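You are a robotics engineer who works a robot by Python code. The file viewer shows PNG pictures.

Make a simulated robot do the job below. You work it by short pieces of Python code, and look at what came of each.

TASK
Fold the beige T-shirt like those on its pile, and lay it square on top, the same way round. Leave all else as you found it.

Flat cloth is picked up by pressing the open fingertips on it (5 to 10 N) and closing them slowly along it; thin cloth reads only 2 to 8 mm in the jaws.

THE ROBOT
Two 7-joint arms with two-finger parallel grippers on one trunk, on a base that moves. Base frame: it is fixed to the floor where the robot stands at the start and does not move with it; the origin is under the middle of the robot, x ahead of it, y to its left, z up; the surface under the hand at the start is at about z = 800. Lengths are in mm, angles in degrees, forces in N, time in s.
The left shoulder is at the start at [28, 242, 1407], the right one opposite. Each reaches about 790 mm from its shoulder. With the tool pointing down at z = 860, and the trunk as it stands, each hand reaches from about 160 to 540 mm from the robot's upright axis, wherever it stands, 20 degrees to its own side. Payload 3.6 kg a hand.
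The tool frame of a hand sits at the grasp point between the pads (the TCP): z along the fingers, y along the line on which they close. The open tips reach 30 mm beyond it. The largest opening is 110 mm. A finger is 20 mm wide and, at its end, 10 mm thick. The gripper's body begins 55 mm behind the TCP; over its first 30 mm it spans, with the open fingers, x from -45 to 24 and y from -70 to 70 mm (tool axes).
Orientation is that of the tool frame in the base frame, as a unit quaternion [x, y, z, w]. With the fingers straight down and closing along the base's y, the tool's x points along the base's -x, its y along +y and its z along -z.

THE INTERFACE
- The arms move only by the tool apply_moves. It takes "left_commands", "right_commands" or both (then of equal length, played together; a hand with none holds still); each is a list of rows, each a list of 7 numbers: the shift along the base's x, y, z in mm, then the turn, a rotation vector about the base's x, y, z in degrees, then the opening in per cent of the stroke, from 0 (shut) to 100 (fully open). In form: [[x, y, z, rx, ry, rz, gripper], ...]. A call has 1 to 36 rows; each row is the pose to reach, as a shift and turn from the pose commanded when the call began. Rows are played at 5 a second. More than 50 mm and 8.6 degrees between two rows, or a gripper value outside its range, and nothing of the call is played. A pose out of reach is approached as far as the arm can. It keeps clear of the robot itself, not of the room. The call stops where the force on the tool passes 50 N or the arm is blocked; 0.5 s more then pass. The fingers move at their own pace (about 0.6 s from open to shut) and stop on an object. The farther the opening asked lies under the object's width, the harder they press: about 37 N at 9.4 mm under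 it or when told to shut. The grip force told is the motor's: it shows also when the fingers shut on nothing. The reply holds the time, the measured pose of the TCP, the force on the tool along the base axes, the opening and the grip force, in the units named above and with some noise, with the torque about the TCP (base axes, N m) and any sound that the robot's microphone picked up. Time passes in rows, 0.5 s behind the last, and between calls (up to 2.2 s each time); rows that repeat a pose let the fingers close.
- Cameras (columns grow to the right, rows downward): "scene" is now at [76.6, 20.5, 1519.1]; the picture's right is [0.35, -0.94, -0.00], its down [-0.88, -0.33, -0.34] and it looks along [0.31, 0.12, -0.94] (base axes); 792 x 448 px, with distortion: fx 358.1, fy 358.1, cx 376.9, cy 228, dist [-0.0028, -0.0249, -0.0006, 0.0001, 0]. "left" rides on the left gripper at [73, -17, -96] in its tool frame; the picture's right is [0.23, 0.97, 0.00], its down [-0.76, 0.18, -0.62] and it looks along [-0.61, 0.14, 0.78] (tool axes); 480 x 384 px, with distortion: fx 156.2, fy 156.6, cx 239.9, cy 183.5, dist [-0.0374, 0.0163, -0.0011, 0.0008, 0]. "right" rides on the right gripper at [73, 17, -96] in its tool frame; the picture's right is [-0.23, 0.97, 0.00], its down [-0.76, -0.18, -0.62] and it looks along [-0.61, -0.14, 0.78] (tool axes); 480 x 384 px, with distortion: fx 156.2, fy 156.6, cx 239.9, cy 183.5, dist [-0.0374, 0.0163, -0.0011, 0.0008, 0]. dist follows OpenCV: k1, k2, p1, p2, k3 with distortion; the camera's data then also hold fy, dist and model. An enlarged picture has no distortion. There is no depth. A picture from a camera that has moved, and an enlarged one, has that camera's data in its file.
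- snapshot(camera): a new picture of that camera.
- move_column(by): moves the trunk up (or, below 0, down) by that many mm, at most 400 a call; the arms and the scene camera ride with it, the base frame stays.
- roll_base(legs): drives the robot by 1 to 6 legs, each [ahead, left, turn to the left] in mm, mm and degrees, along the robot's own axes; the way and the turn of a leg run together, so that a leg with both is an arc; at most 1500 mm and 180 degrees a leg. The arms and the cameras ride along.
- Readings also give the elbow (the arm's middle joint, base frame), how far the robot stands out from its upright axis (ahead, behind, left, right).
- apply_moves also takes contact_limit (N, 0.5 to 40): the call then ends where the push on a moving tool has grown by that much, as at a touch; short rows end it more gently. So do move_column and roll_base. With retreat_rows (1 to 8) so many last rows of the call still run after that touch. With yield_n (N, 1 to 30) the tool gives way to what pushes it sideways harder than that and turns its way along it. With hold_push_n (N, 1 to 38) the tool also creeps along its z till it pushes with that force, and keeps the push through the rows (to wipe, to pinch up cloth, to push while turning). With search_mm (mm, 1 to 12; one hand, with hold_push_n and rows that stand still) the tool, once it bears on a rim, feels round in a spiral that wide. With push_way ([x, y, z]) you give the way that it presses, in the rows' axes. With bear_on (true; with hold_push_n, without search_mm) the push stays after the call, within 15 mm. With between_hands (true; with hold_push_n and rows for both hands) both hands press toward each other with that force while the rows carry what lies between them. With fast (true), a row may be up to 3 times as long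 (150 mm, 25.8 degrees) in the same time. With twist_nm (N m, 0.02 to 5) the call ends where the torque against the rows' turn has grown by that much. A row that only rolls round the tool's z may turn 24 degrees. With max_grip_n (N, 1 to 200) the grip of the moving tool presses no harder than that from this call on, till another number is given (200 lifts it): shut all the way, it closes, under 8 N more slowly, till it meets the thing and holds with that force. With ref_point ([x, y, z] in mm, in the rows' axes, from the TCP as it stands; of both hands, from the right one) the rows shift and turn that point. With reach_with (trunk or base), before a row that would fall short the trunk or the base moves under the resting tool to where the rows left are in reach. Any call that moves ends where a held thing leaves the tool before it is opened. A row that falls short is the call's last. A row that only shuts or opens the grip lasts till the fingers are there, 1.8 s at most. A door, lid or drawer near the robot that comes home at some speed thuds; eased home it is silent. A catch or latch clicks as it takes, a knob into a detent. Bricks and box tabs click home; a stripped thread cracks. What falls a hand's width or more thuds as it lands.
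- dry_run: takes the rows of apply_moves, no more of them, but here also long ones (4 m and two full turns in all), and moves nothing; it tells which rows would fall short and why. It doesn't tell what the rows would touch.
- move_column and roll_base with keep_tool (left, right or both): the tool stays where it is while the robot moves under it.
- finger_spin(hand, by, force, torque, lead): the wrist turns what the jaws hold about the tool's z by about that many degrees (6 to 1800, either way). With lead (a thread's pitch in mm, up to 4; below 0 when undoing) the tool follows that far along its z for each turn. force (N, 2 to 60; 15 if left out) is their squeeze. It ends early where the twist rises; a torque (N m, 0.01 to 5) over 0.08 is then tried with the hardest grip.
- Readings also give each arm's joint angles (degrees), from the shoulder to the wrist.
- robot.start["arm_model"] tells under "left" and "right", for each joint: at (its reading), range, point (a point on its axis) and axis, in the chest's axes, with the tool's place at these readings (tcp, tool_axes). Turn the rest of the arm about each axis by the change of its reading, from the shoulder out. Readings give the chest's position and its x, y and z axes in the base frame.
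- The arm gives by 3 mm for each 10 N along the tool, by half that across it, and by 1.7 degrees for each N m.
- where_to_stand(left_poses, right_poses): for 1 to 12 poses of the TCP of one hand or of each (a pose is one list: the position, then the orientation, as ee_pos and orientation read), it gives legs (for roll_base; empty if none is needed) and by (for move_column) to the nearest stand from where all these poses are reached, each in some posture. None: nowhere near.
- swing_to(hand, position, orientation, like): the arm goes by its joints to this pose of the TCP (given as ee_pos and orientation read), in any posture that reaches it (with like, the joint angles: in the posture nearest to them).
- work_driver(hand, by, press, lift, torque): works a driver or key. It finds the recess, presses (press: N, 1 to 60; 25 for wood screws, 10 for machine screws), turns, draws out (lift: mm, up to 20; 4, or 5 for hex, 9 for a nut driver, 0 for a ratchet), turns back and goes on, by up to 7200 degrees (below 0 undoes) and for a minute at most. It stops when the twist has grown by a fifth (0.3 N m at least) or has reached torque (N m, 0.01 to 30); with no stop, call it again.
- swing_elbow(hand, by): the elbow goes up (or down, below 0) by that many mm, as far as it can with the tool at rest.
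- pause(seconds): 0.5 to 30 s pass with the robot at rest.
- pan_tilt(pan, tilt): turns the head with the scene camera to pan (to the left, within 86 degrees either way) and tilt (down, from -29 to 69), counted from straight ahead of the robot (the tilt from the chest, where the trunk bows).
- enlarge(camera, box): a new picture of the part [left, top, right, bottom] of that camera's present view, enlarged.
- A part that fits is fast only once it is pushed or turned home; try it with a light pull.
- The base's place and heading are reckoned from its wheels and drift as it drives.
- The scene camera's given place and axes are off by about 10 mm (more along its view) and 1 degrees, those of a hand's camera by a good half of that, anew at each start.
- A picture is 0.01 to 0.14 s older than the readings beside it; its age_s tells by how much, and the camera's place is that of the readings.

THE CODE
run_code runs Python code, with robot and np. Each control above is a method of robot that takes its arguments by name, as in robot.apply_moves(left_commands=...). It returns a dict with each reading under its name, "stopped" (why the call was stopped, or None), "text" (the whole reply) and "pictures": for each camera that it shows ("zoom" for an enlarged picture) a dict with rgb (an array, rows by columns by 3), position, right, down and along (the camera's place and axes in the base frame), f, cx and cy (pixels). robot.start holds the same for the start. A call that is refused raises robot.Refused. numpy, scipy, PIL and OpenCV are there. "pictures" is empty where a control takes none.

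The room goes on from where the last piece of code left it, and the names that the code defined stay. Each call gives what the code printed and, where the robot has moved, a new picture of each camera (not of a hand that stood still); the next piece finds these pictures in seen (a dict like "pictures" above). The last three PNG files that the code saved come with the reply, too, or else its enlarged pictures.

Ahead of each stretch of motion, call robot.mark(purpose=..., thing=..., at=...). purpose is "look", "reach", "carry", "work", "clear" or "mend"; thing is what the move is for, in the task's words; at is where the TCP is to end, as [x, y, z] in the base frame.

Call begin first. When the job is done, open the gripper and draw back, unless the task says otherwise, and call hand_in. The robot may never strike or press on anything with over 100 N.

Request:
begin()

```text
The code runs in /workdir/runs/start0.
time_s: 0.0
left_ee_pos: [365.4, 187.5, 981.5]
left_orientation: [0.0, 1.0, 0.0, 0.0]
left_ft_force: [-0.8, -0.2, -0.1]
left_ft_torque: [0.01, -0.03, -0.03]
left_width: 110.2
left_finger_force: 0.1
left_joint angles: [6.7, -5.4, -5.2, 104.2, 50.6, -142.4, 59.7]
left_elbow: [85.3, 213.0, 1101.7]
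right_ee_pos: [443.0, -168.0, 1041.4]
right_orientation: [0.0, 1.0, -0.001, 0.001]
right_ft_force: [-0.9, -0.8, 0.0]
right_ft_torque: [0.01, 0.03, 0.02]
right_width: 109.8
right_finger_force: 0.0
right_joint angles: [49.3, 30.9, -62.4, 92.7, 93.2, -115.1, 89.9]
right_elbow: [245.9, -379.6, 1227.8]
trunk travel left (down, up): [-521.0, 242.0]
robot x, y, heading: [-1.0, -0.1, 0.2]
stands out: [498.0, 270.0, 300.0, 456.0]
chest position: [7.4, 0.3, 1407.5]
chest axes: [[0.9998, 0.0, -0.0221], [0.0, 1.0, 0.0], [0.0221, 0.0, 0.9998]]
head pan, tilt: [20.2, 70.4]
at 0 s; pictures: scene, right, left
```

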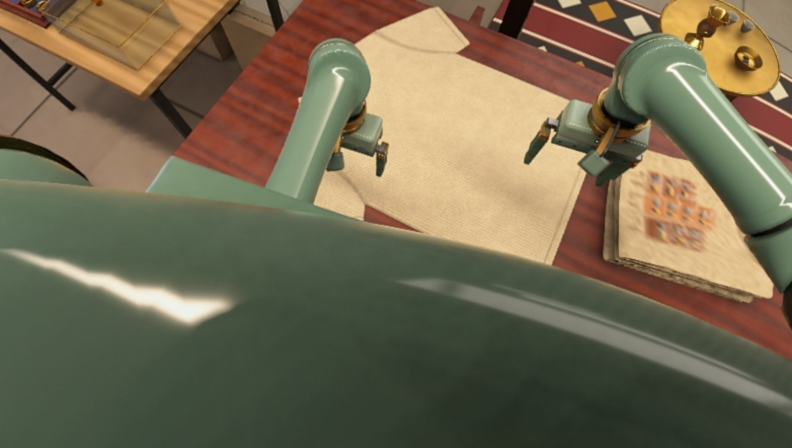

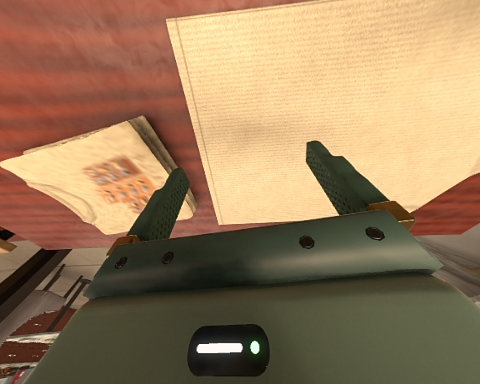

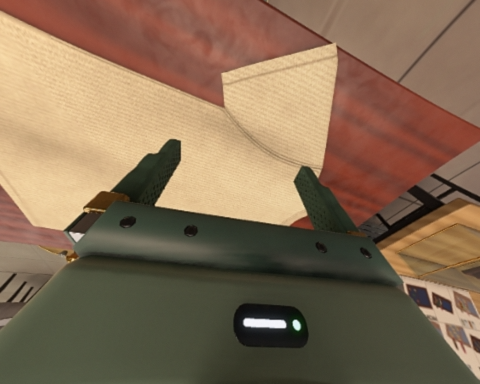

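```python
import cv2, json
from PIL import Image
print(robot.start.keys())
for k,v in robot.start['pictures'].items():
    print(k,{a:(b if a!='rgb' else b.shape) for a,b in v.items()})
print(robot.start['arm_model'])
r=robot.enlarge(camera='scene',box=[580,130,792,320])
z=r['pictures']['zoom']; print({a:(b if a!='rgb' else b.shape) for a,b in z.items()})
Image.fromarray(z['rgb']).save('a.png')
r=robot.enlarge(camera='right',box=[0,100,210,260])
z=r['pictures']['zoom']; print({a:(b if a!='rgb' else b.shape) for a,b in z.items()})
Image.fromarray(z['rgb']).save('b.png')
r=robot.enlarge(camera='scene',box=[260,0,620,280])
z=r['pictures']['zoom']; print({a:(b if a!='rgb' else b.shape) for a,b in z.items()})
Image.fromarray(z['rgb']).save('c.png')
```

```text
dict_keys(['stopped', 'text', 'time_s', 'left_ee_pos', 'left_orientation', 'left_ft_force', 'left_ft_torque', 'left_width', 'left_finger_force', 'left_joint angles', 'left_elbow', 'right_ee_pos', 'right_orientation', 'right_ft_force', 'right_ft_torque', 'right_width', 'right_finger_force', 'right_joint angles', 'right_elbow', 'trunk travel left (down, up)', 'robot x, y, heading', 'stands out', 'chest position', 'chest axes', 'head pan, tilt', 'pictures', 'arm_model'])
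scene {'position': array([  76.6,   20.5, 1519.1]), 'right': array([ 3.453e-01, -9.385e-01, -2.000e-04]), 'down': array([-0.8842, -0.3252, -0.3354]), 'along': array([ 0.3147,  0.1159, -0.9421]), 'f': 358.1, 'cx': 376.9, 'cy': 228.0, 'fy': 358.1, 'dist': array([-0.0028, -0.0249, -0.0006,  0.0001,  0.    ]), 'model': 'radial', 'age_s': 0.046, 'rgb': (448, 792, 3)}
right {'position': array([ 370.5, -151.3, 1136.9]), 'right': array([ 0.2268,  0.974 , -0.0013]), 'down': array([ 0.7603, -0.1763,  0.6252]), 'along': array([ 0.6087, -0.1428, -0.7805]), 'f': 156.2, 'cx': 239.9, 'cy': 183.5, 'fy': 156.6, 'dist': array([-0.0374,  0.0163, -0.0011,  0.0008,  0.    ]), 'model': 'radial', 'age_s': 0.05, 'rgb': (384, 480, 3)}
left {'position': array([ 295.1,  170.2, 1077.2]), 'right': array([-0.2285,  0.9735,  0.001 ]), 'down': array([0.7619, 0.1782, 0.6226]), 'along': array([ 0.606 ,  0.143 , -0.7825]), 'f': 156.2, 'cx': 239.9, 'cy': 183.5, 'fy': 156.6, 'dist': array([-0.0374,  0.0163, -0.0011,  0.0008,  0.    ]), 'model': 'radial', 'age_s': 0.053, 'rgb': (384, 480, 3)}
{'left': {'at': [6.71, -5.37, -5.21, 104.24, 50.62, -142.41, 59.71], 'range': [[-66.0, 170.0], [-23.0, 147.0], [-147.0, 147.0], [2.0, 144.0], [-164.0, 164.0], [-164.0, 164.0], [-172.0, 172.0]], 'point': [[19.5, 173.7, 0.2], [19.5, 241.8, 0.2], [30.4, 233.0, -92.3], [84.7, 209.9, -304.6], [180.7, 200.7, -298.1], [362.6, 188.0, -226.7], [363.8, 188.0, -281.7]], 'axis': [[0.0, -1.0, 0.0], [0.9931, 0.0, 0.1172], [-0.1166, 0.0936, 0.9888], [-0.1011, -0.9915, 0.0819], [-0.929, 0.0646, -0.3645], [-0.7585, -0.4368, 0.4836], [-0.0219, -0.0001, 0.9998]], 'slides': [False, False, False, False, False, False, False], 'tcp': [366.8, 188.1, -416.6], 'tool_axes': [[-0.9998, 0.0, -0.0219], [0.0, 1.0, 0.0001], [0.0219, 0.0001, -0.9998]]},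 'right': {'at': [49.35, 30.93, -62.39, 92.7, 93.16, -115.06, 89.87], 'range': [[-66.0, 170.0], [-23.0, 147.0], [-147.0, 147.0], [2.0, 144.0], [-164.0, 164.0], [-164.0, 164.0], [-172.0, 172.0]], 'point': [[19.5, -173.6, 0.3], [19.5, -241.6, 0.3], [80.4, -289.7, -52.0], [241.5, -379.8, -172.4], [318.1, -321.6, -181.1], [438.8, -168.1, -165.2], [440.1, -168.2, -220.2]], 'axis': [[0.0, -1.0, 0.0], [-0.6512, 0.0, -0.7589], [0.651, -0.514, -0.5586], [0.3962, -0.3975, 0.8276], [0.6161, 0.7835, 0.0813], [0.8778, -0.0022, -0.479], [0.0243, -0.0014, -0.9997]], 'slides': [False, False, False, False, False, False, False], 'tcp': [443.4, -168.4, -355.1], 'tool_axes': [[-0.9997, -0.0006, -0.0243], [-0.0006, 1.0, -0.0014], [0.0243, -0.0014, -0.9997]]}}
{'position': array([  76.6,   20.5, 1519.1]), 'right': array([ 3.453e-01, -9.385e-01, -2.000e-04]), 'down': array([-0.8842, -0.3252, -0.3354]), 'along': array([ 0.3147,  0.1159, -0.9421]), 'f': 782.6, 'cx': -308.7, 'cy': 229.8, 'age_s': 0.046, 'rgb': (447, 792, 3)}
{'position': array([ 370.5, -151.3, 1136.9]), 'right': array([ 0.2268,  0.974 , -0.0013]), 'down': array([ 0.7603, -0.1763,  0.6252]), 'along': array([ 0.6087, -0.1428, -0.7805]), 'f': 356.7, 'cx': 548.4, 'cy': 199.4, 'age_s': 0.05, 'rgb': (384, 480, 3)}
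{'position': array([  76.6,   20.5, 1519.1]), 'right': array([ 3.453e-01, -9.385e-01, -2.000e-04]), 'down': array([-0.8842, -0.3252, -0.3354]), 'along': array([ 0.3147,  0.1159, -0.9421]), 'f': 560.9, 'cx': 293.5, 'cy': 364.8, 'age_s': 0.046, 'rgb': (447, 792, 3)}
at 0 s; pictures: a.png, b.png, c.png
```

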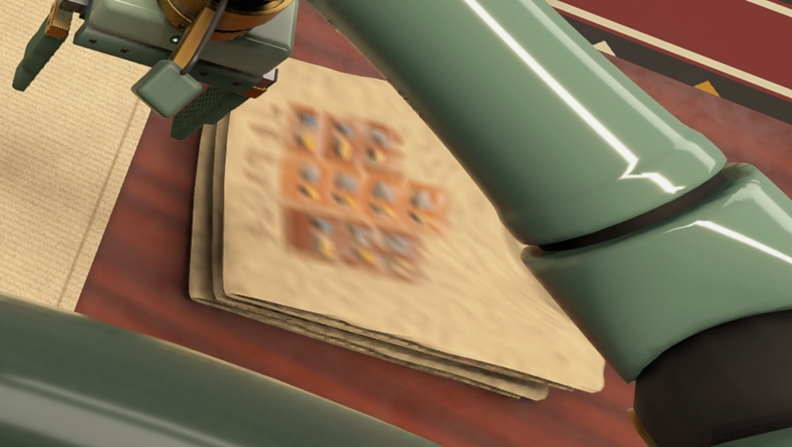

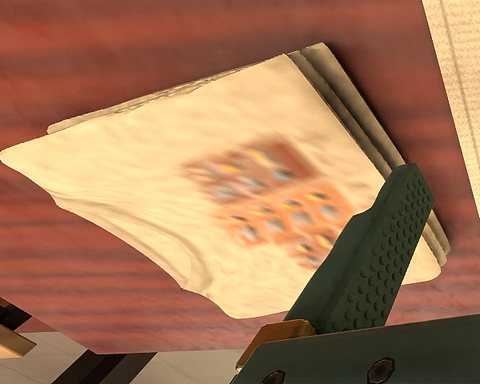

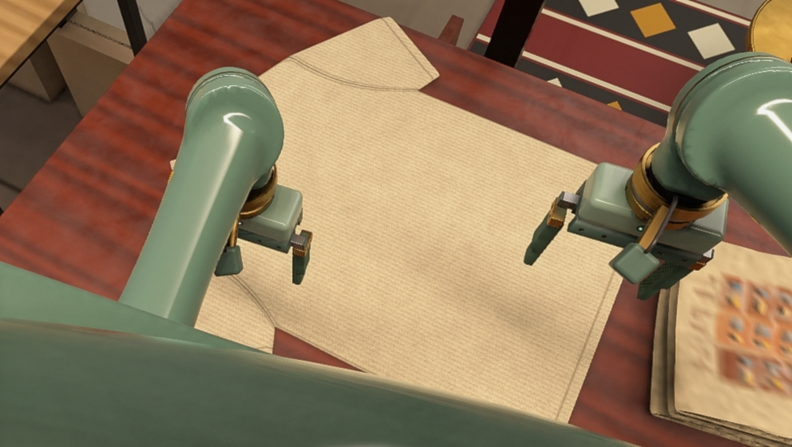

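```python
def proj(c,P):
    P=np.asarray(P,float); d=P-np.array(c['position'])
    x=d@np.array(c['right']); y=d@np.array(c['down']); z=d@np.array(c['along'])
    x=x/z; y=y/z
    if 'dist' in c and c['dist'] is not None:
        k1,k2,p1,p2,k3=c['dist']; r2=x*x+y*y
        f=1+k1*r2+k2*r2*r2+k3*r2**3
        x,y=x*f+2*p1*x*y+p2*(r2+2*x*x), y*f+p1*(r2+2*y*y)+2*p2*x*y
        bad=(r2>4.2)|(z<=0)
        if c['f']>300: bad=(r2>2.0)|(z<=0)
    else: bad=z<=0
    u=c['f']*x+c['cx']; v=c.get('fy',c['f'])*y+c['cy']
    return np.stack([np.where(bad,-1e4,u),np.where(bad,-1e4,v)],-1)
def ray(c,u,v):
    K=np.array([[c['f'],0,c['cx']],[0,c.get('fy',c['f']),c['cy']],[0,0,1.]])
    D=np.array(c.get('dist',np.zeros(5)),float)
    p=cv2.undistortPointsIter(np.array([[[u,v]]],float),K,D,None,None,(cv2.TERM_CRITERIA_COUNT|cv2.TERM_CRITERIA_EPS,100,1e-9))[0,0]
    d=p[0]*np.array(c['right'])+p[1]*np.array(c['down'])+np.array(c['along'])
    return d/np.linalg.norm(d)
def unp(c,u,v,z=800):
    d=ray(c,u,v); o=np.array(c['position']); return o+d*(z-o[2])/d[2]
def ortho(c,z=800,xr=(100,900),yr=(-750,600),s=1.0,grid=True):
    xs=np.arange(xr[1],xr[0],-1/s); ys=np.arange(yr[1],yr[0],-1/s)
    X,Y=np.meshgrid(xs,ys,indexing='ij')
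    uv=proj(c,np.stack([X,Y,np.full_like(X,z)],-1)).astype(np.float32)
    im=cv2.remap(np.ascontiguousarray(c['rgb']),uv[...,0],uv[...,1],cv2.INTER_CUBIC)
    if grid:
        ov=im.copy()
        for x in range(int(np.ceil(xr[0]/50)*50),xr[1]+1,50):
            r=int(round((xr[1]-x)*s)); cv2.line(ov,(0,r),(im.shape[1],r),(0,255,255) if x%100==0 else (0,120,255),1)
        for y in range(int(np.ceil(yr[0]/50)*50),yr[1]+1,50):
            q=int(round((yr[1]-y)*s)); cv2.line(ov,(q,0),(q,im.shape[0]),(0,255,255) if y%100==0 else (0,120,255),1)
        im=cv2.addWeighted(im,0.72,ov,0.28,0)
        for x in range(int(np.ceil(xr[0]/100)*100),xr[1]+1,100):
            cv2.putText(im,str(x),(2,int((xr[1]-x)*s)-2),cv2.FONT_HERSHEY_SIMPLEX,0.45,(0,255,0),1)
        for y in range(int(np.ceil(yr[0]/100)*100),yr[1]+1,100):
            cv2.putText(im,str(y),(int((yr[1]-y)*s)+2,12),cv2.FONT_HERSHEY_SIMPLEX,0.45,(0,255,0),1)
    return im
def save(im,n): Image.fromarray(im).save(n)
P0=robot.start['pictures']
for k,n in (('scene','a'),('left','b'),('right','c')):
    save(ortho(P0[k]),n+'.png')
```

```text
at 0 s; pictures: a.png, b.png, c.png
```

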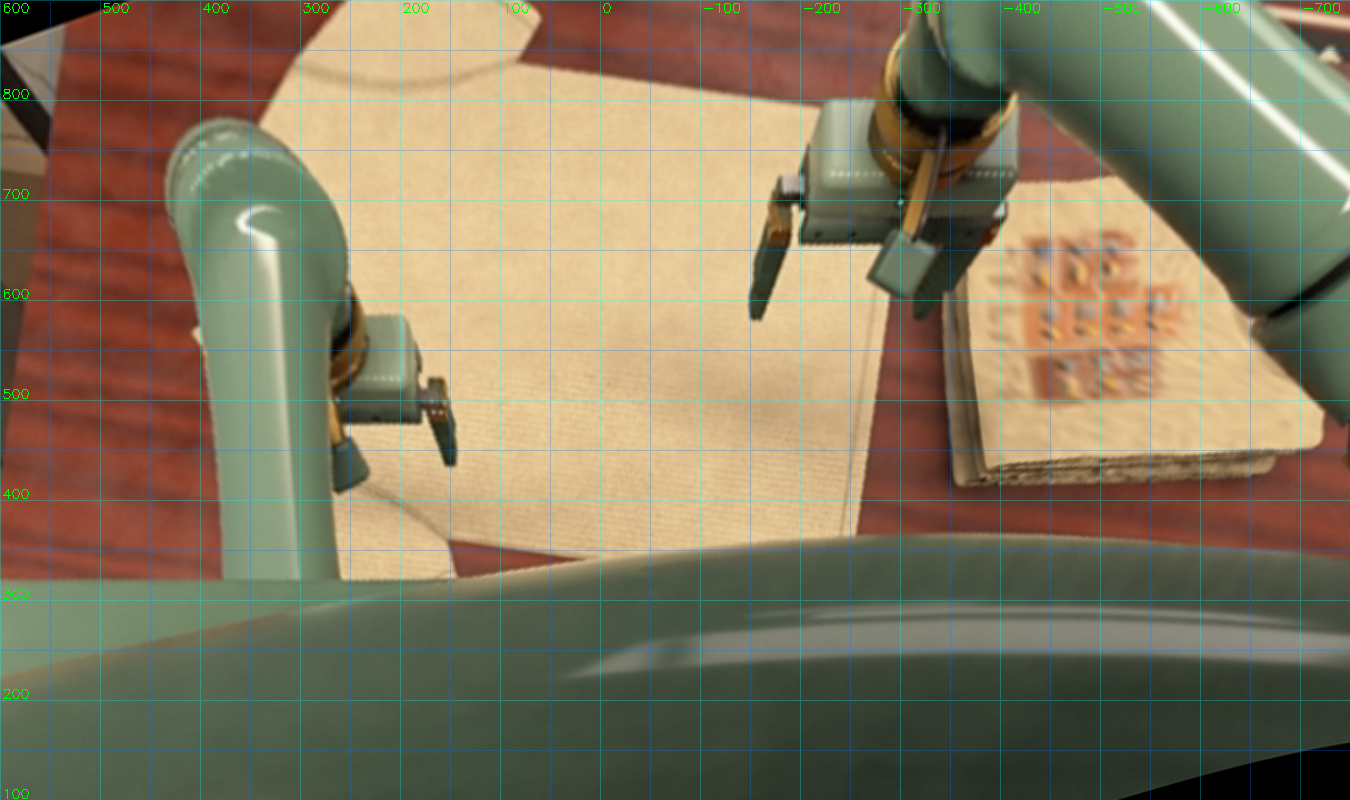

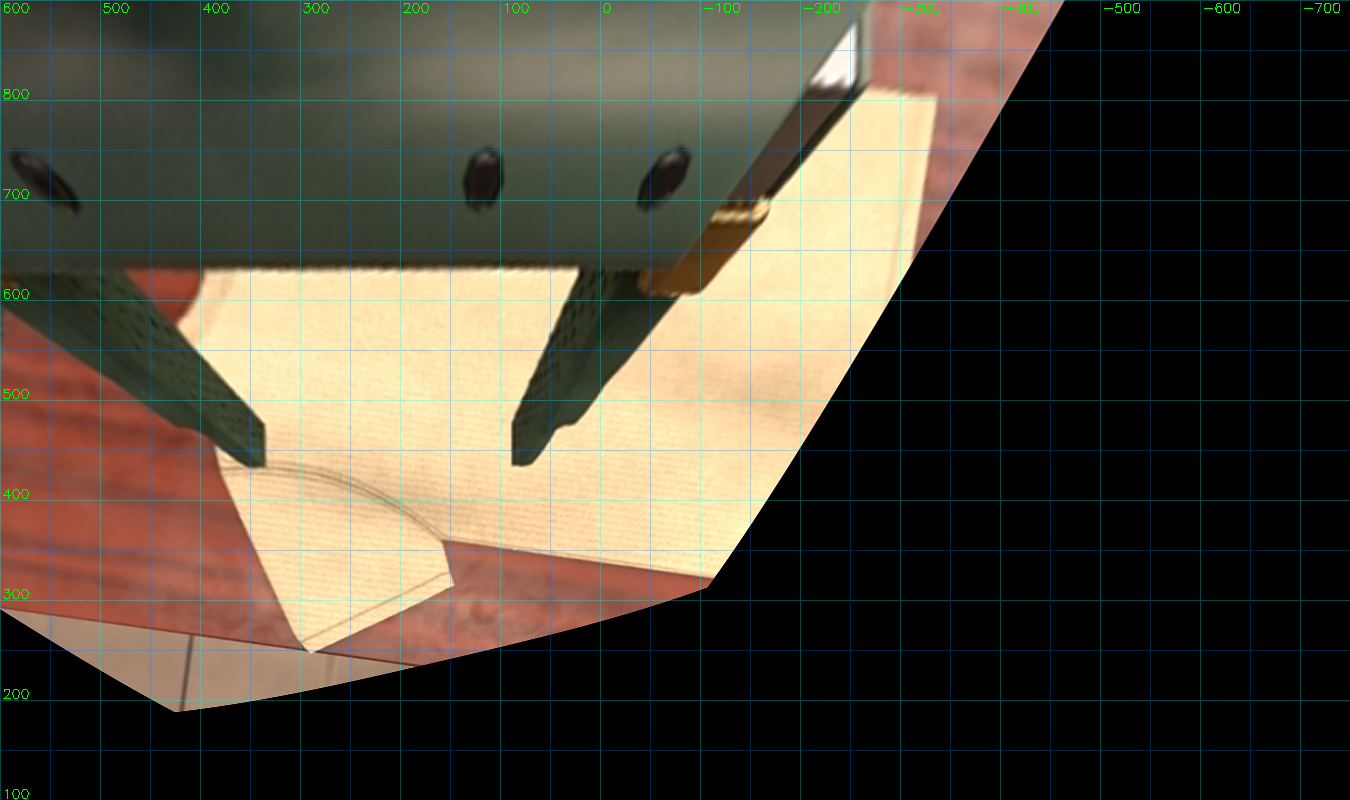

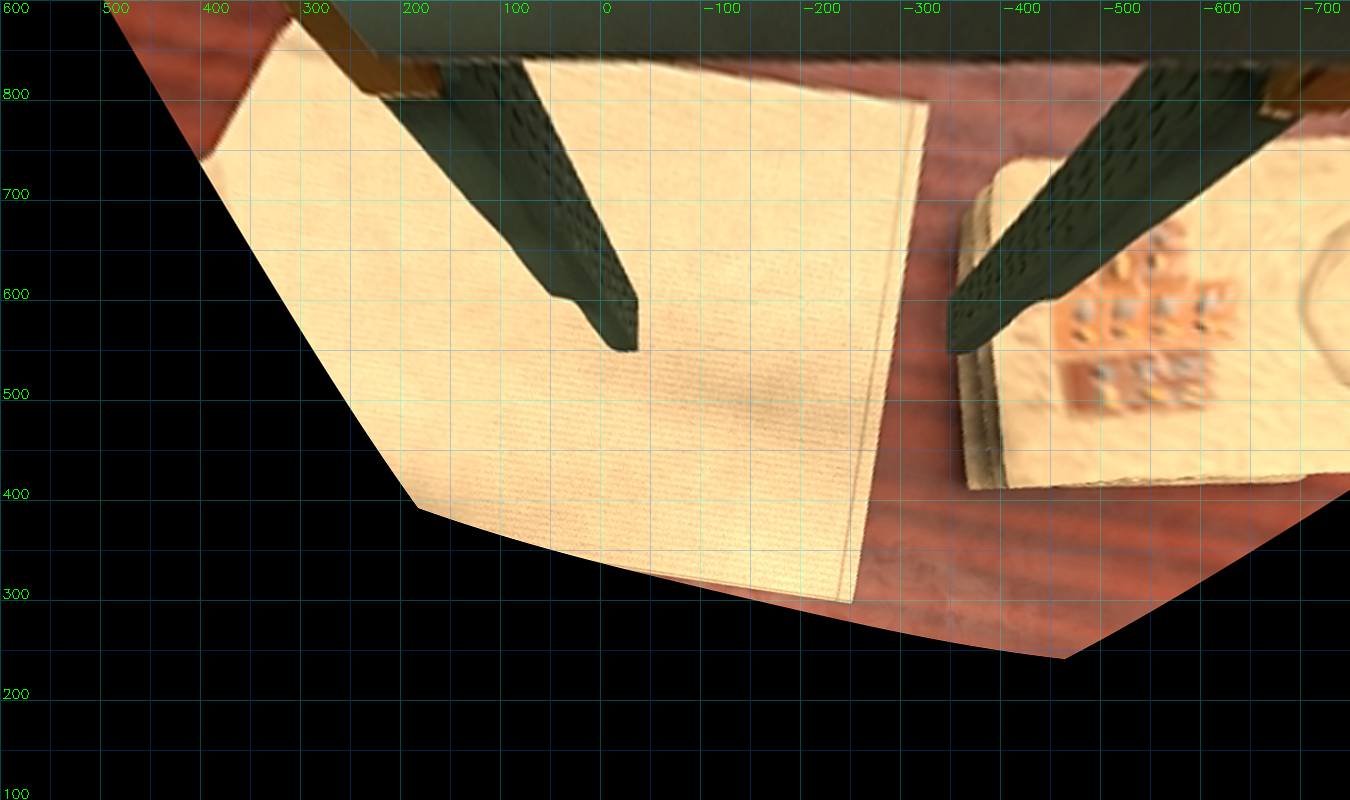

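```python
import time
from scipy.spatial.transform import Rotation as Rot
R0=Rot.from_quat([0,1,0,0])
def ori(yaw=0,tilt=0,roll=0):
    # tilt>0: fingers point ahead (+x) ; yaw about z afterwards
    return Rot.from_euler('z',yaw,degrees=True)*Rot.from_euler('y',-tilt,degrees=True)*Rot.from_euler('x',roll,degrees=True)*R0
def pose(p,R): return list(map(float,p))+list(map(float,R.as_quat()))
for t in (0,20,40,55):
    R=ori(-8,t); d=R.apply([0,0,1])
    r=robot.where_to_stand(left_poses=[pose(np.array([940,170,800])-30*d,R)],right_poses=[pose(np.array([785,-305,800])-30*d,R)])
    print(t,r['text'])
robot.mark(purpose='look',thing='the beige T-shirt and its pile',at=[443,-168,1041])
r=robot.pan_tilt(pan=-10,tilt=52)
print(r['text'])
```

```text
0 legs: None
by: None
20 legs: None
by: None
40 legs: None
by: None
55 legs: []
by: -500.0
time_s: 1.4
left_ee_pos: [365.4, 187.5, 981.5]
left_orientation: [0.0, 1.0, 0.0, 0.0]
left_ft_force: [-0.5, -0.8, 0.3]
left_ft_torque: [0.02, 0.0, 0.0]
left_width: 110.2
left_finger_force: 0.0
left_joint angles: [6.7, -5.4, -5.2, 104.2, 50.6, -142.4, 59.7]
left_elbow: [85.3, 213.0, 1101.7]
right_ee_pos: [443.0, -168.0, 1041.4]
right_orientation: [0.0, 1.0, -0.001, 0.001]
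right_ft_force: [0.4, 0.6, -1.0]
right_ft_torque: [0.02, 0.0, -0.01]
right_width: 109.8
right_finger_force: 0.1
right_joint angles: [49.3, 30.9, -62.4, 92.7, 93.2, -115.1, 89.9]
right_elbow: [245.9, -379.6, 1227.8]
trunk travel left (down, up): [-521.0, 242.0]
robot x, y, heading: [-1.0, -0.1, 0.2]
stands out: [498.0, 270.0, 300.0, 456.0]
chest position: [7.4, 0.3, 1407.5]
chest axes: [[0.9998, 0.0, -0.0221], [0.0, 1.0, 0.0001], [0.0221, -0.0001, 0.9998]]
head pan, tilt: [-10.0, 52.0]
at 1 s; pictures: scene
```

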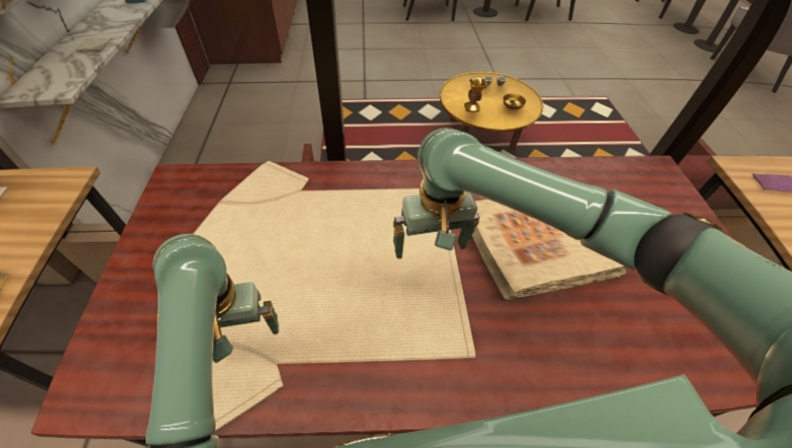

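```python
S1=seen['scene']
print({a:(b if a!='rgb' else b.shape) for a,b in S1.items()})
save(ortho(S1,xr=(100,1100),yr=(-1000,650),s=0.8),'a.png')
r=robot.enlarge(camera='scene',box=[455,185,645,305]); Z1=r['pictures']['zoom']
save(cv2.resize(Z1['rgb'],None,fx=1.6,fy=1.6,interpolation=cv2.INTER_CUBIC),'b.png')
r=robot.enlarge(camera='right',box=[90,105,190,185]); Z2=r['pictures']['zoom']
save(cv2.resize(Z2['rgb'],None,fx=2,fy=2,interpolation=cv2.INTER_CUBIC),'c.png')
```

```text
{'position': array([ 105.1,  -15. , 1542.8]), 'right': array([-0.173 , -0.9849,  0.    ]), 'down': array([-0.7759,  0.1363, -0.616 ]), 'along': array([ 0.6067, -0.1066, -0.7878]), 'f': 358.1, 'cx': 376.9, 'cy': 228.0, 'fy': 358.1, 'dist': array([-0.0028, -0.0249, -0.0006,  0.0001,  0.    ]), 'model': 'radial', 'age_s': 0.036, 'rgb': (448, 792, 3)}
at 1 s; pictures: a.png, b.png, c.png
```

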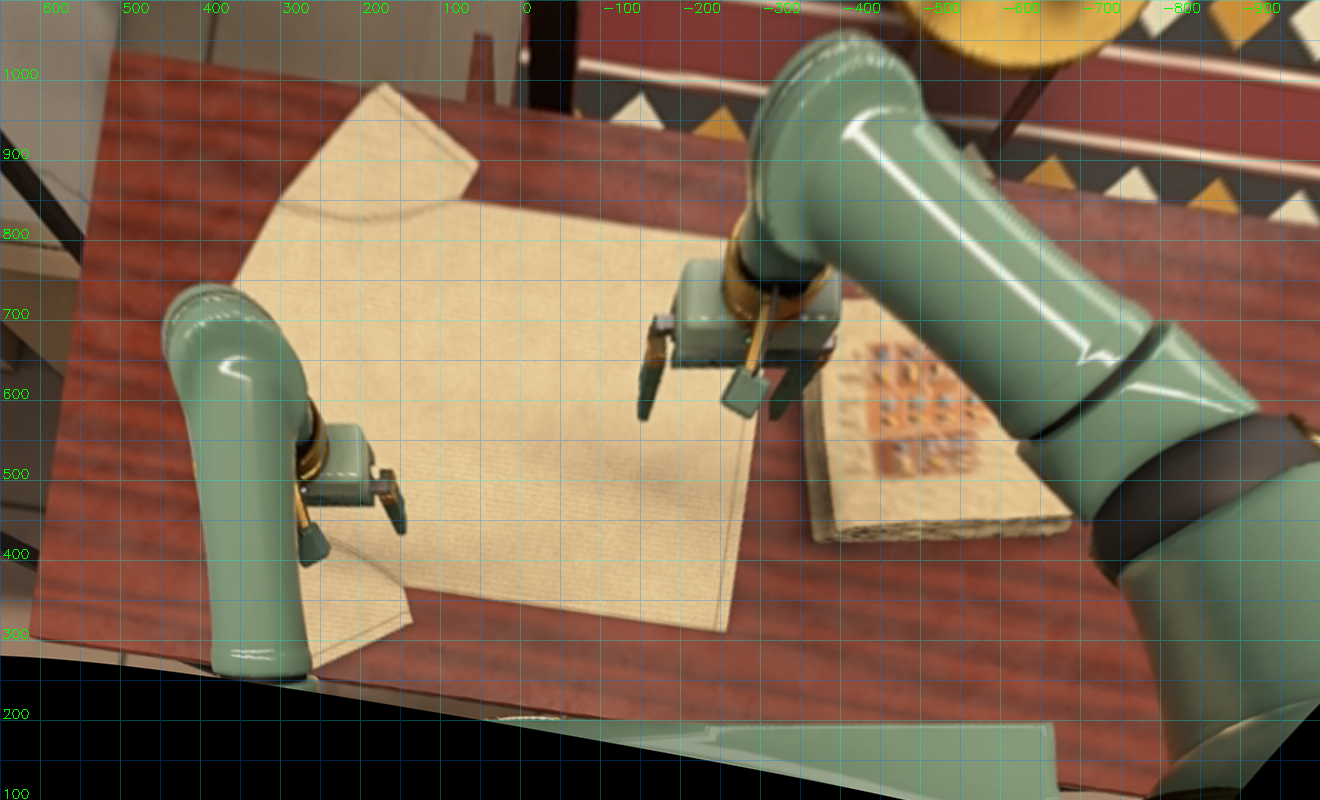

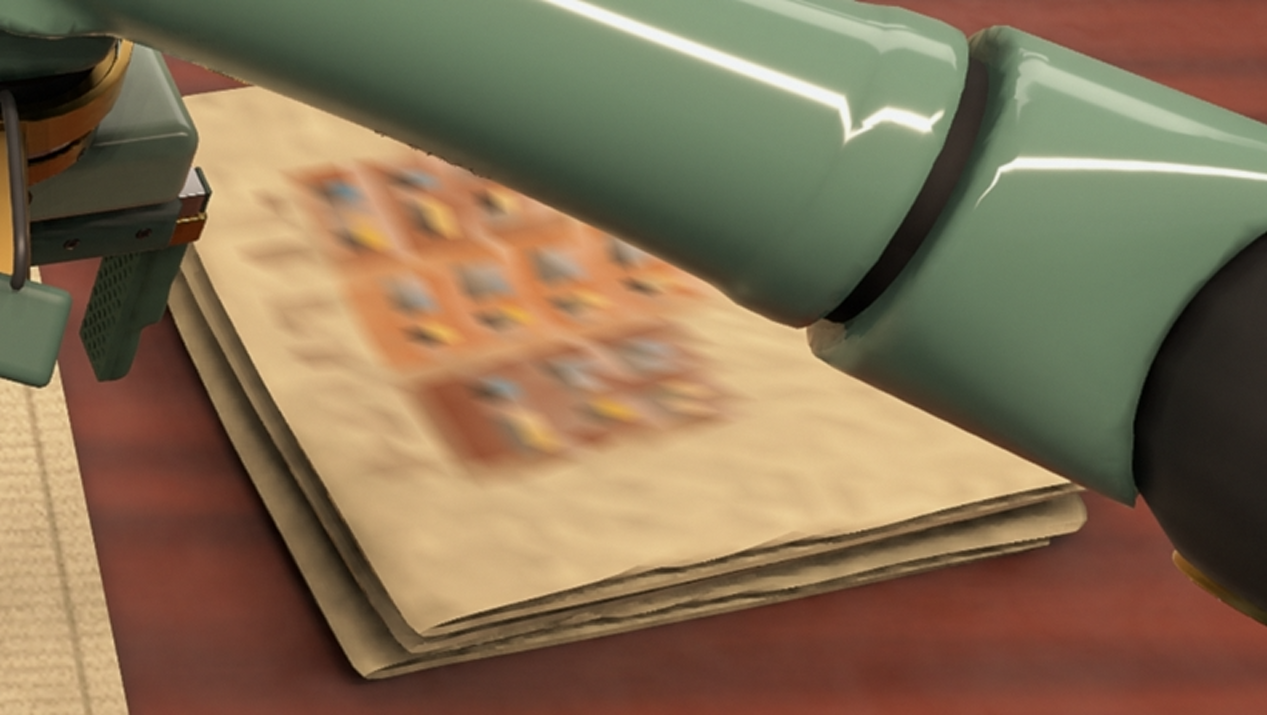

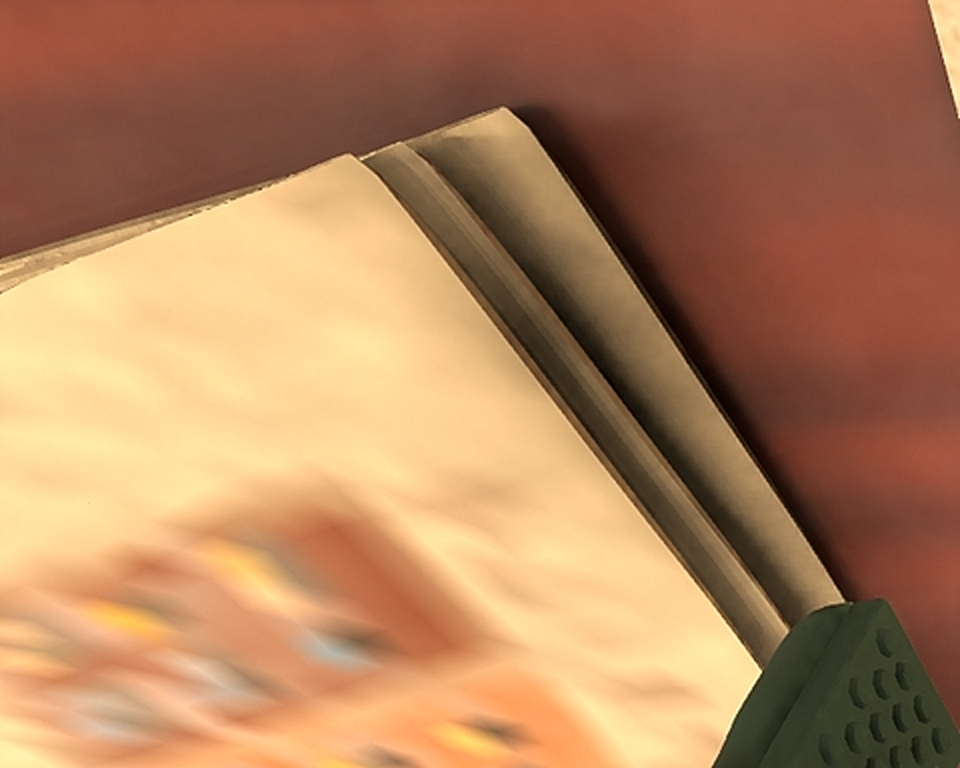

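```python
def tri(obs):
    A=np.zeros((3,3));b=np.zeros(3)
    for c,u,v in obs:
        d=ray(c,u,v);M=np.eye(3)-np.outer(d,d);A+=M;b+=M@np.array(c['position'])
    p=np.linalg.solve(A,b)
    return p,[round(float(np.linalg.norm(np.cross(p-np.array(c['position']),ray(c,u,v)))),1) for c,u,v in obs]
np.set_printoptions(precision=1,suppress=True,linewidth=160)
ZA=dict(position=P0['scene']['position'],right=P0['scene']['right'],down=P0['scene']['down'],along=P0['scene']['along'],f=782.6,cx=-308.7,cy=229.8)
ZB=dict(position=P0['right']['position'],right=P0['right']['right'],down=P0['right']['down'],along=P0['right']['along'],f=356.7,cx=548.4,cy=199.4)
print('top near fold corner',tri([(ZA,224,293),(Z2,176,77.5),(Z1,422/1.6,632/1.6)]))
print('bottom near fold corner',tri([(ZA,190,298),(Z2,252,54),(Z1,366/1.6,678/1.6)]))
print('top near neck corner',tri([(ZA,603,390),(ZB,0,152)]))
print('near hem corner',unp(P0['right'],166,19),unp(S1,475,357))
print('far hem corner',tri([(P0['right'],217,224),(P0['left'],38,227)]),unp(P0['right'],217,224),unp(P0['left'],38,227))
for z in (820,830,840):
    print(z,[unp(ZB,u,v,z) for u,v in ((284,54),(0,152),(55,205),(195,292),(230,318),(440,275))])
r=robot.enlarge(camera='right',box=[0,105,200,245]); Z3=r['pictures']['zoom']
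save(ortho(Z3,z=830,xr=(350,800),yr=(-760,-300),s=2.2),'a.png')
r=robot.enlarge(camera='left',box=[200,30,360,240]); Z4=r['pictures']['zoom']
save(ortho(Z4,z=800,xr=(200,650),yr=(50,500),s=2.2),'b.png')
```

```text
top near fold corner (array([ 405.7, -360.8,  860.8]), [7.6, 1.4, 6.4])
bottom near fold corner (array([ 409.7, -354.3,  820.3]), [7.1, 1.8, 5.5])
top near neck corner (array([ 419.2, -646.9,  872.8]), [0.0, 0.0])
near hem corner [ 297.5 -250.2  800. ] [ 310.3 -256.   800. ]
far hem corner (array([ 813. , -337.5,  790.9]), [6.5, 6.5]) [ 791.9 -332.3  800. ] [ 808.5 -326.8  800. ]
820 [array([ 410.5, -394.2,  820. ]), array([ 429., -746.,  820.]), array([ 497. , -766.6,  820. ]), array([ 669.1, -743.9,  820. ]), array([ 736. , -745.1,  820. ]), array([ 713.5, -384.3,  820. ])]
830 [array([ 409.3, -386.6,  830. ]), array([ 427.1, -727.2,  830. ]), array([ 493. , -747.2,  830. ]), array([ 659.7, -725.2,  830. ]), array([ 724.4, -726.4,  830. ]), array([ 702.7, -377. ,  830. ])]
840 [array([ 408. , -378.9,  840. ]), array([ 425.3, -708.5,  840. ]), array([ 489. , -727.7,  840. ]), array([ 650.3, -706.5,  840. ]), array([ 712.9, -707.6,  840. ]), array([ 691.8, -369.6,  840. ])]
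at 1 s; pictures: a.png, b.png
```

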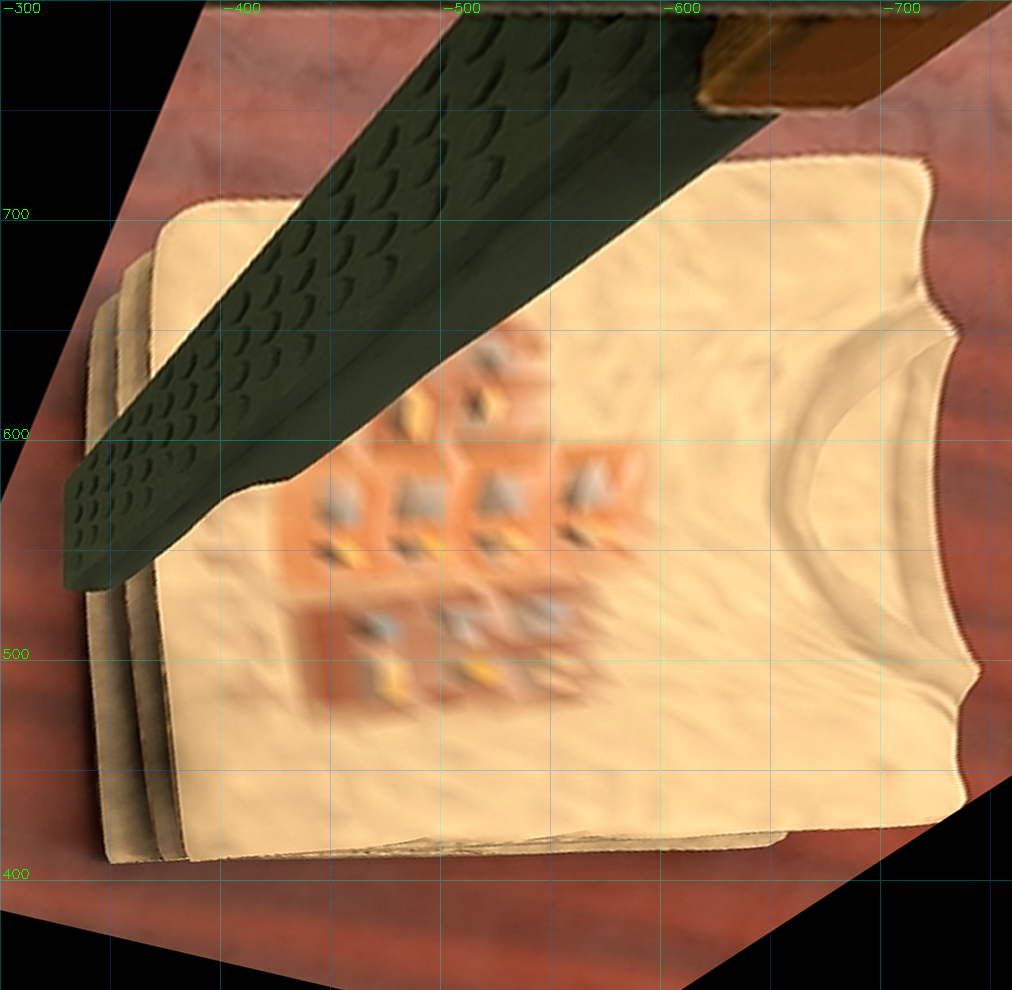

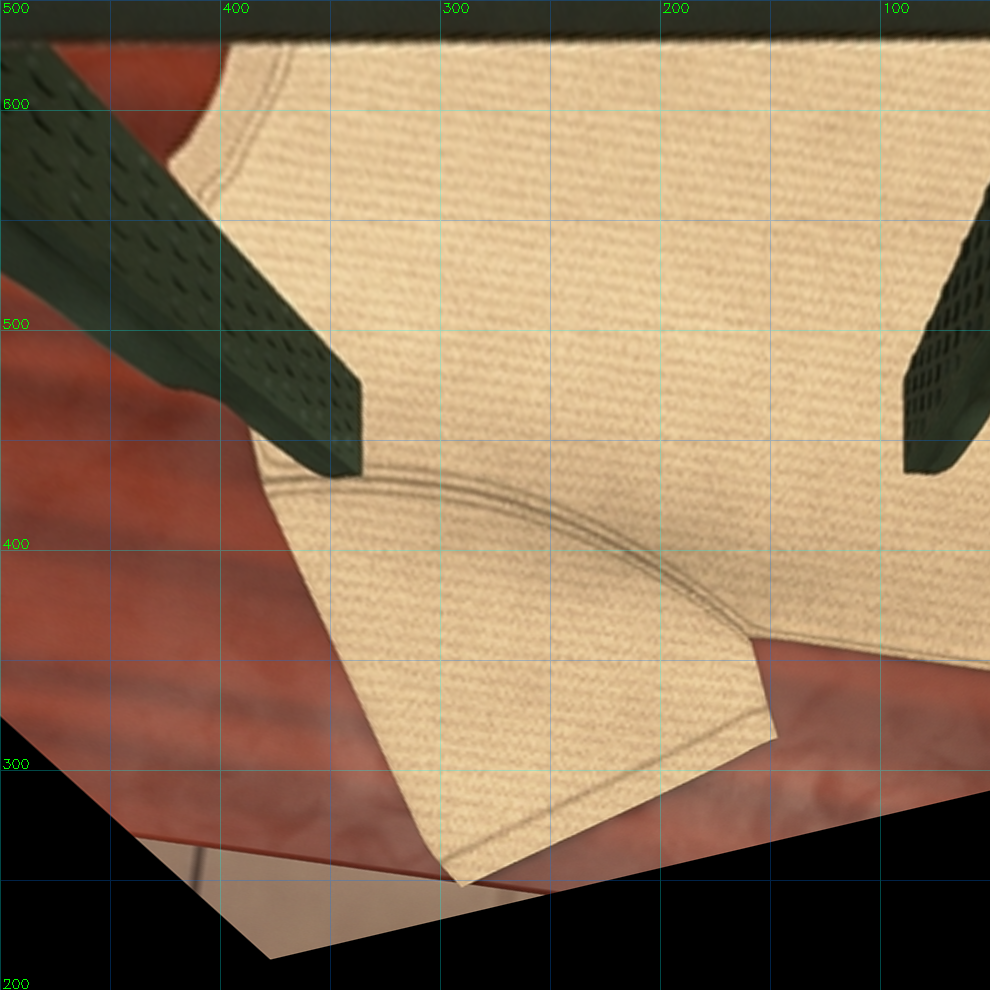

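```python
def zoom(cam,u,v,w=None):
    W,H=(792,448) if cam=='scene' else (480,384)
    w=w or W/6; h=w*H/W
    l=min(max(u-w/2,0),W-w); t=min(max(v-h/2,0),H-h)
    return robot.enlarge(camera=cam,box=[int(l),int(t),int(l+w),int(t+h)])['pictures']['zoom']
def ticks(im,step=50,scale=1):
    im=cv2.resize(im,None,fx=scale,fy=scale,interpolation=cv2.INTER_CUBIC) if scale!=1 else im.copy()
    ov=im.copy()
    for x in range(0,int(im.shape[1]/scale),step):
        q=int(round((x+.5)*scale-.5));cv2.line(ov,(q,0),(q,im.shape[0]),(0,255,255),1)
    for y in range(0,int(im.shape[0]/scale),step):
        q=int(round((y+.5)*scale-.5));cv2.line(ov,(0,q),(im.shape[1],q),(0,255,255),1)
    im=cv2.addWeighted(im,.75,ov,.25,0)
    for x in range(0,int(im.shape[1]/scale),step*2): cv2.putText(im,str(x),(int(x*scale)+2,10),0,0.35,(0,255,0),1)
    for y in range(0,int(im.shape[0]/scale),step*2): cv2.putText(im,str(y),(2,int(y*scale)+10),0,0.35,(0,255,0),1)
    return im
def tips(p,q,w):
    R=Rot.from_quat(q); return np.array([np.array(p)+R.apply([sx*10,sy*w/2,30]) for sy in(-1,1) for sx in(-1,1)])
def mark(im,uv,scale=1,col=(255,0,255)):
    for u,v in np.atleast_2d(uv):
        if abs(u)<5000: cv2.circle(im,(int(round((u+.5)*scale-.5)),int(round((v+.5)*scale-.5))),2,col,-1)
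    return im
st=robot.start
TL=tips(st['left_ee_pos'],st['left_orientation'],110); TR=tips(st['right_ee_pos'],st['right_orientation'],110)
ZZ={}
ims=[]
for n,cam,u,v,T in (('l1','left',172,148,TL),('l2','left',305,175,TL),('r1','right',178,175,TR),('r2','right',315,150,TR)):
    ZZ[n]=zoom(cam,u,v); ims.append(mark(ticks(ZZ[n]['rgb']),proj(ZZ[n],T))); print(n,proj(ZZ[n],T))
save(np.vstack([np.hstack(ims[:2]),np.hstack(ims[2:])]),'a.png')
ims=[]
for n,cam,u,v,T in (('s1','scene',255,345,TL),('s2','scene',435,240,TR),('s3','scene',265,190,TR),('s4','scene',475,330,TR)):
    ZZ[n]=zoom(cam,u,v,w=170); ims.append(mark(ticks(ZZ[n]['rgb'])[:440],proj(ZZ[n],T))); print(n,proj(ZZ[n],T))
save(np.vstack([np.hstack(ims[:2]),np.hstack(ims[2:])]),'b.png')
```

```text
l1 [[287.4 248.7]
 [286.3 126.9]
 [944.6 377.9]
 [998.5 280. ]]
l2 [[-507.    87.3]
 [-508.1  -35.6]
 [ 155.8  217.6]
 [ 210.2  118.9]]
r1 [[313.  224.7]
 [259.9 127.6]
 [969.8  97.3]
 [971.4 -23.2]]
r2 [[-501.5  373.6]
 [-554.5  276.7]
 [ 153.9  246.5]
 [ 155.6  126.3]]
s1 [[445.8 152.8]
 [444.9 203.9]
 [144.5 202.1]
 [137.4 255.2]]
s2 [[493.9 243.3]
 [509.8 284.8]
 [221.4 283.6]
 [232.3 326.6]]
s3 [[1276.8  473.8]
 [1292.6  515.1]
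 [1005.1  513.9]
 [1016.   556.8]]
s4 [[ 308.4 -169.3]
 [ 324.1 -128.2]
 [  38.8 -129.4]
 [  49.5  -86.8]]
at 1 s; pictures: a.png, b.png
```

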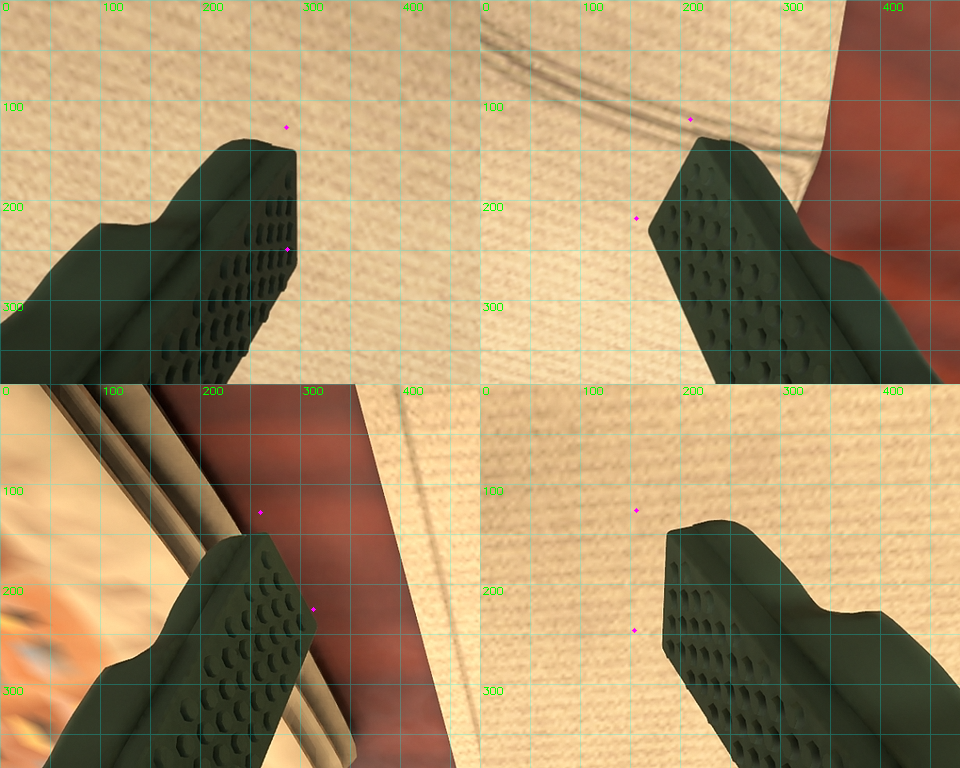

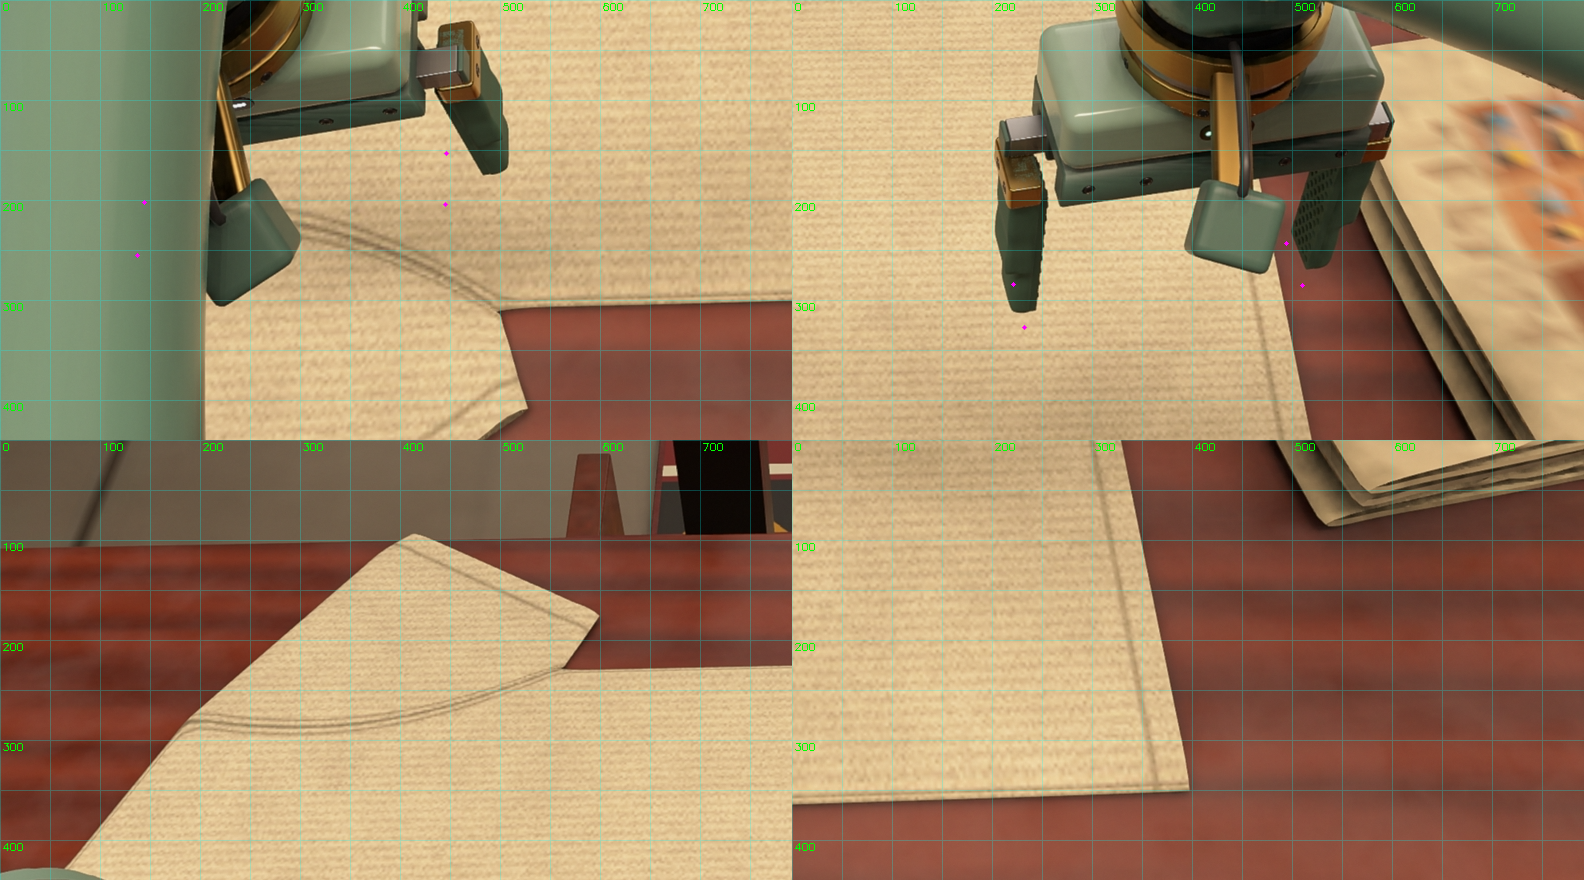

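```python
ims=[]
for n,cam,u,v in (('a','right',170,32),('b','right',215,215),('c','left',40,222),('d','right',440,180),('e','right',135,125),('f','right',40,160),('g','right',95,215),('h','left',300,220)):
    ZZ[n]=zoom(cam,u,v); ims.append(ticks(ZZ[n]['rgb'])[:380,:475])
save(np.vstack([np.hstack(ims[:4]),np.hstack(ims[4:])]),'a.png')
```

```text
at 1 s; pictures: a.png
```

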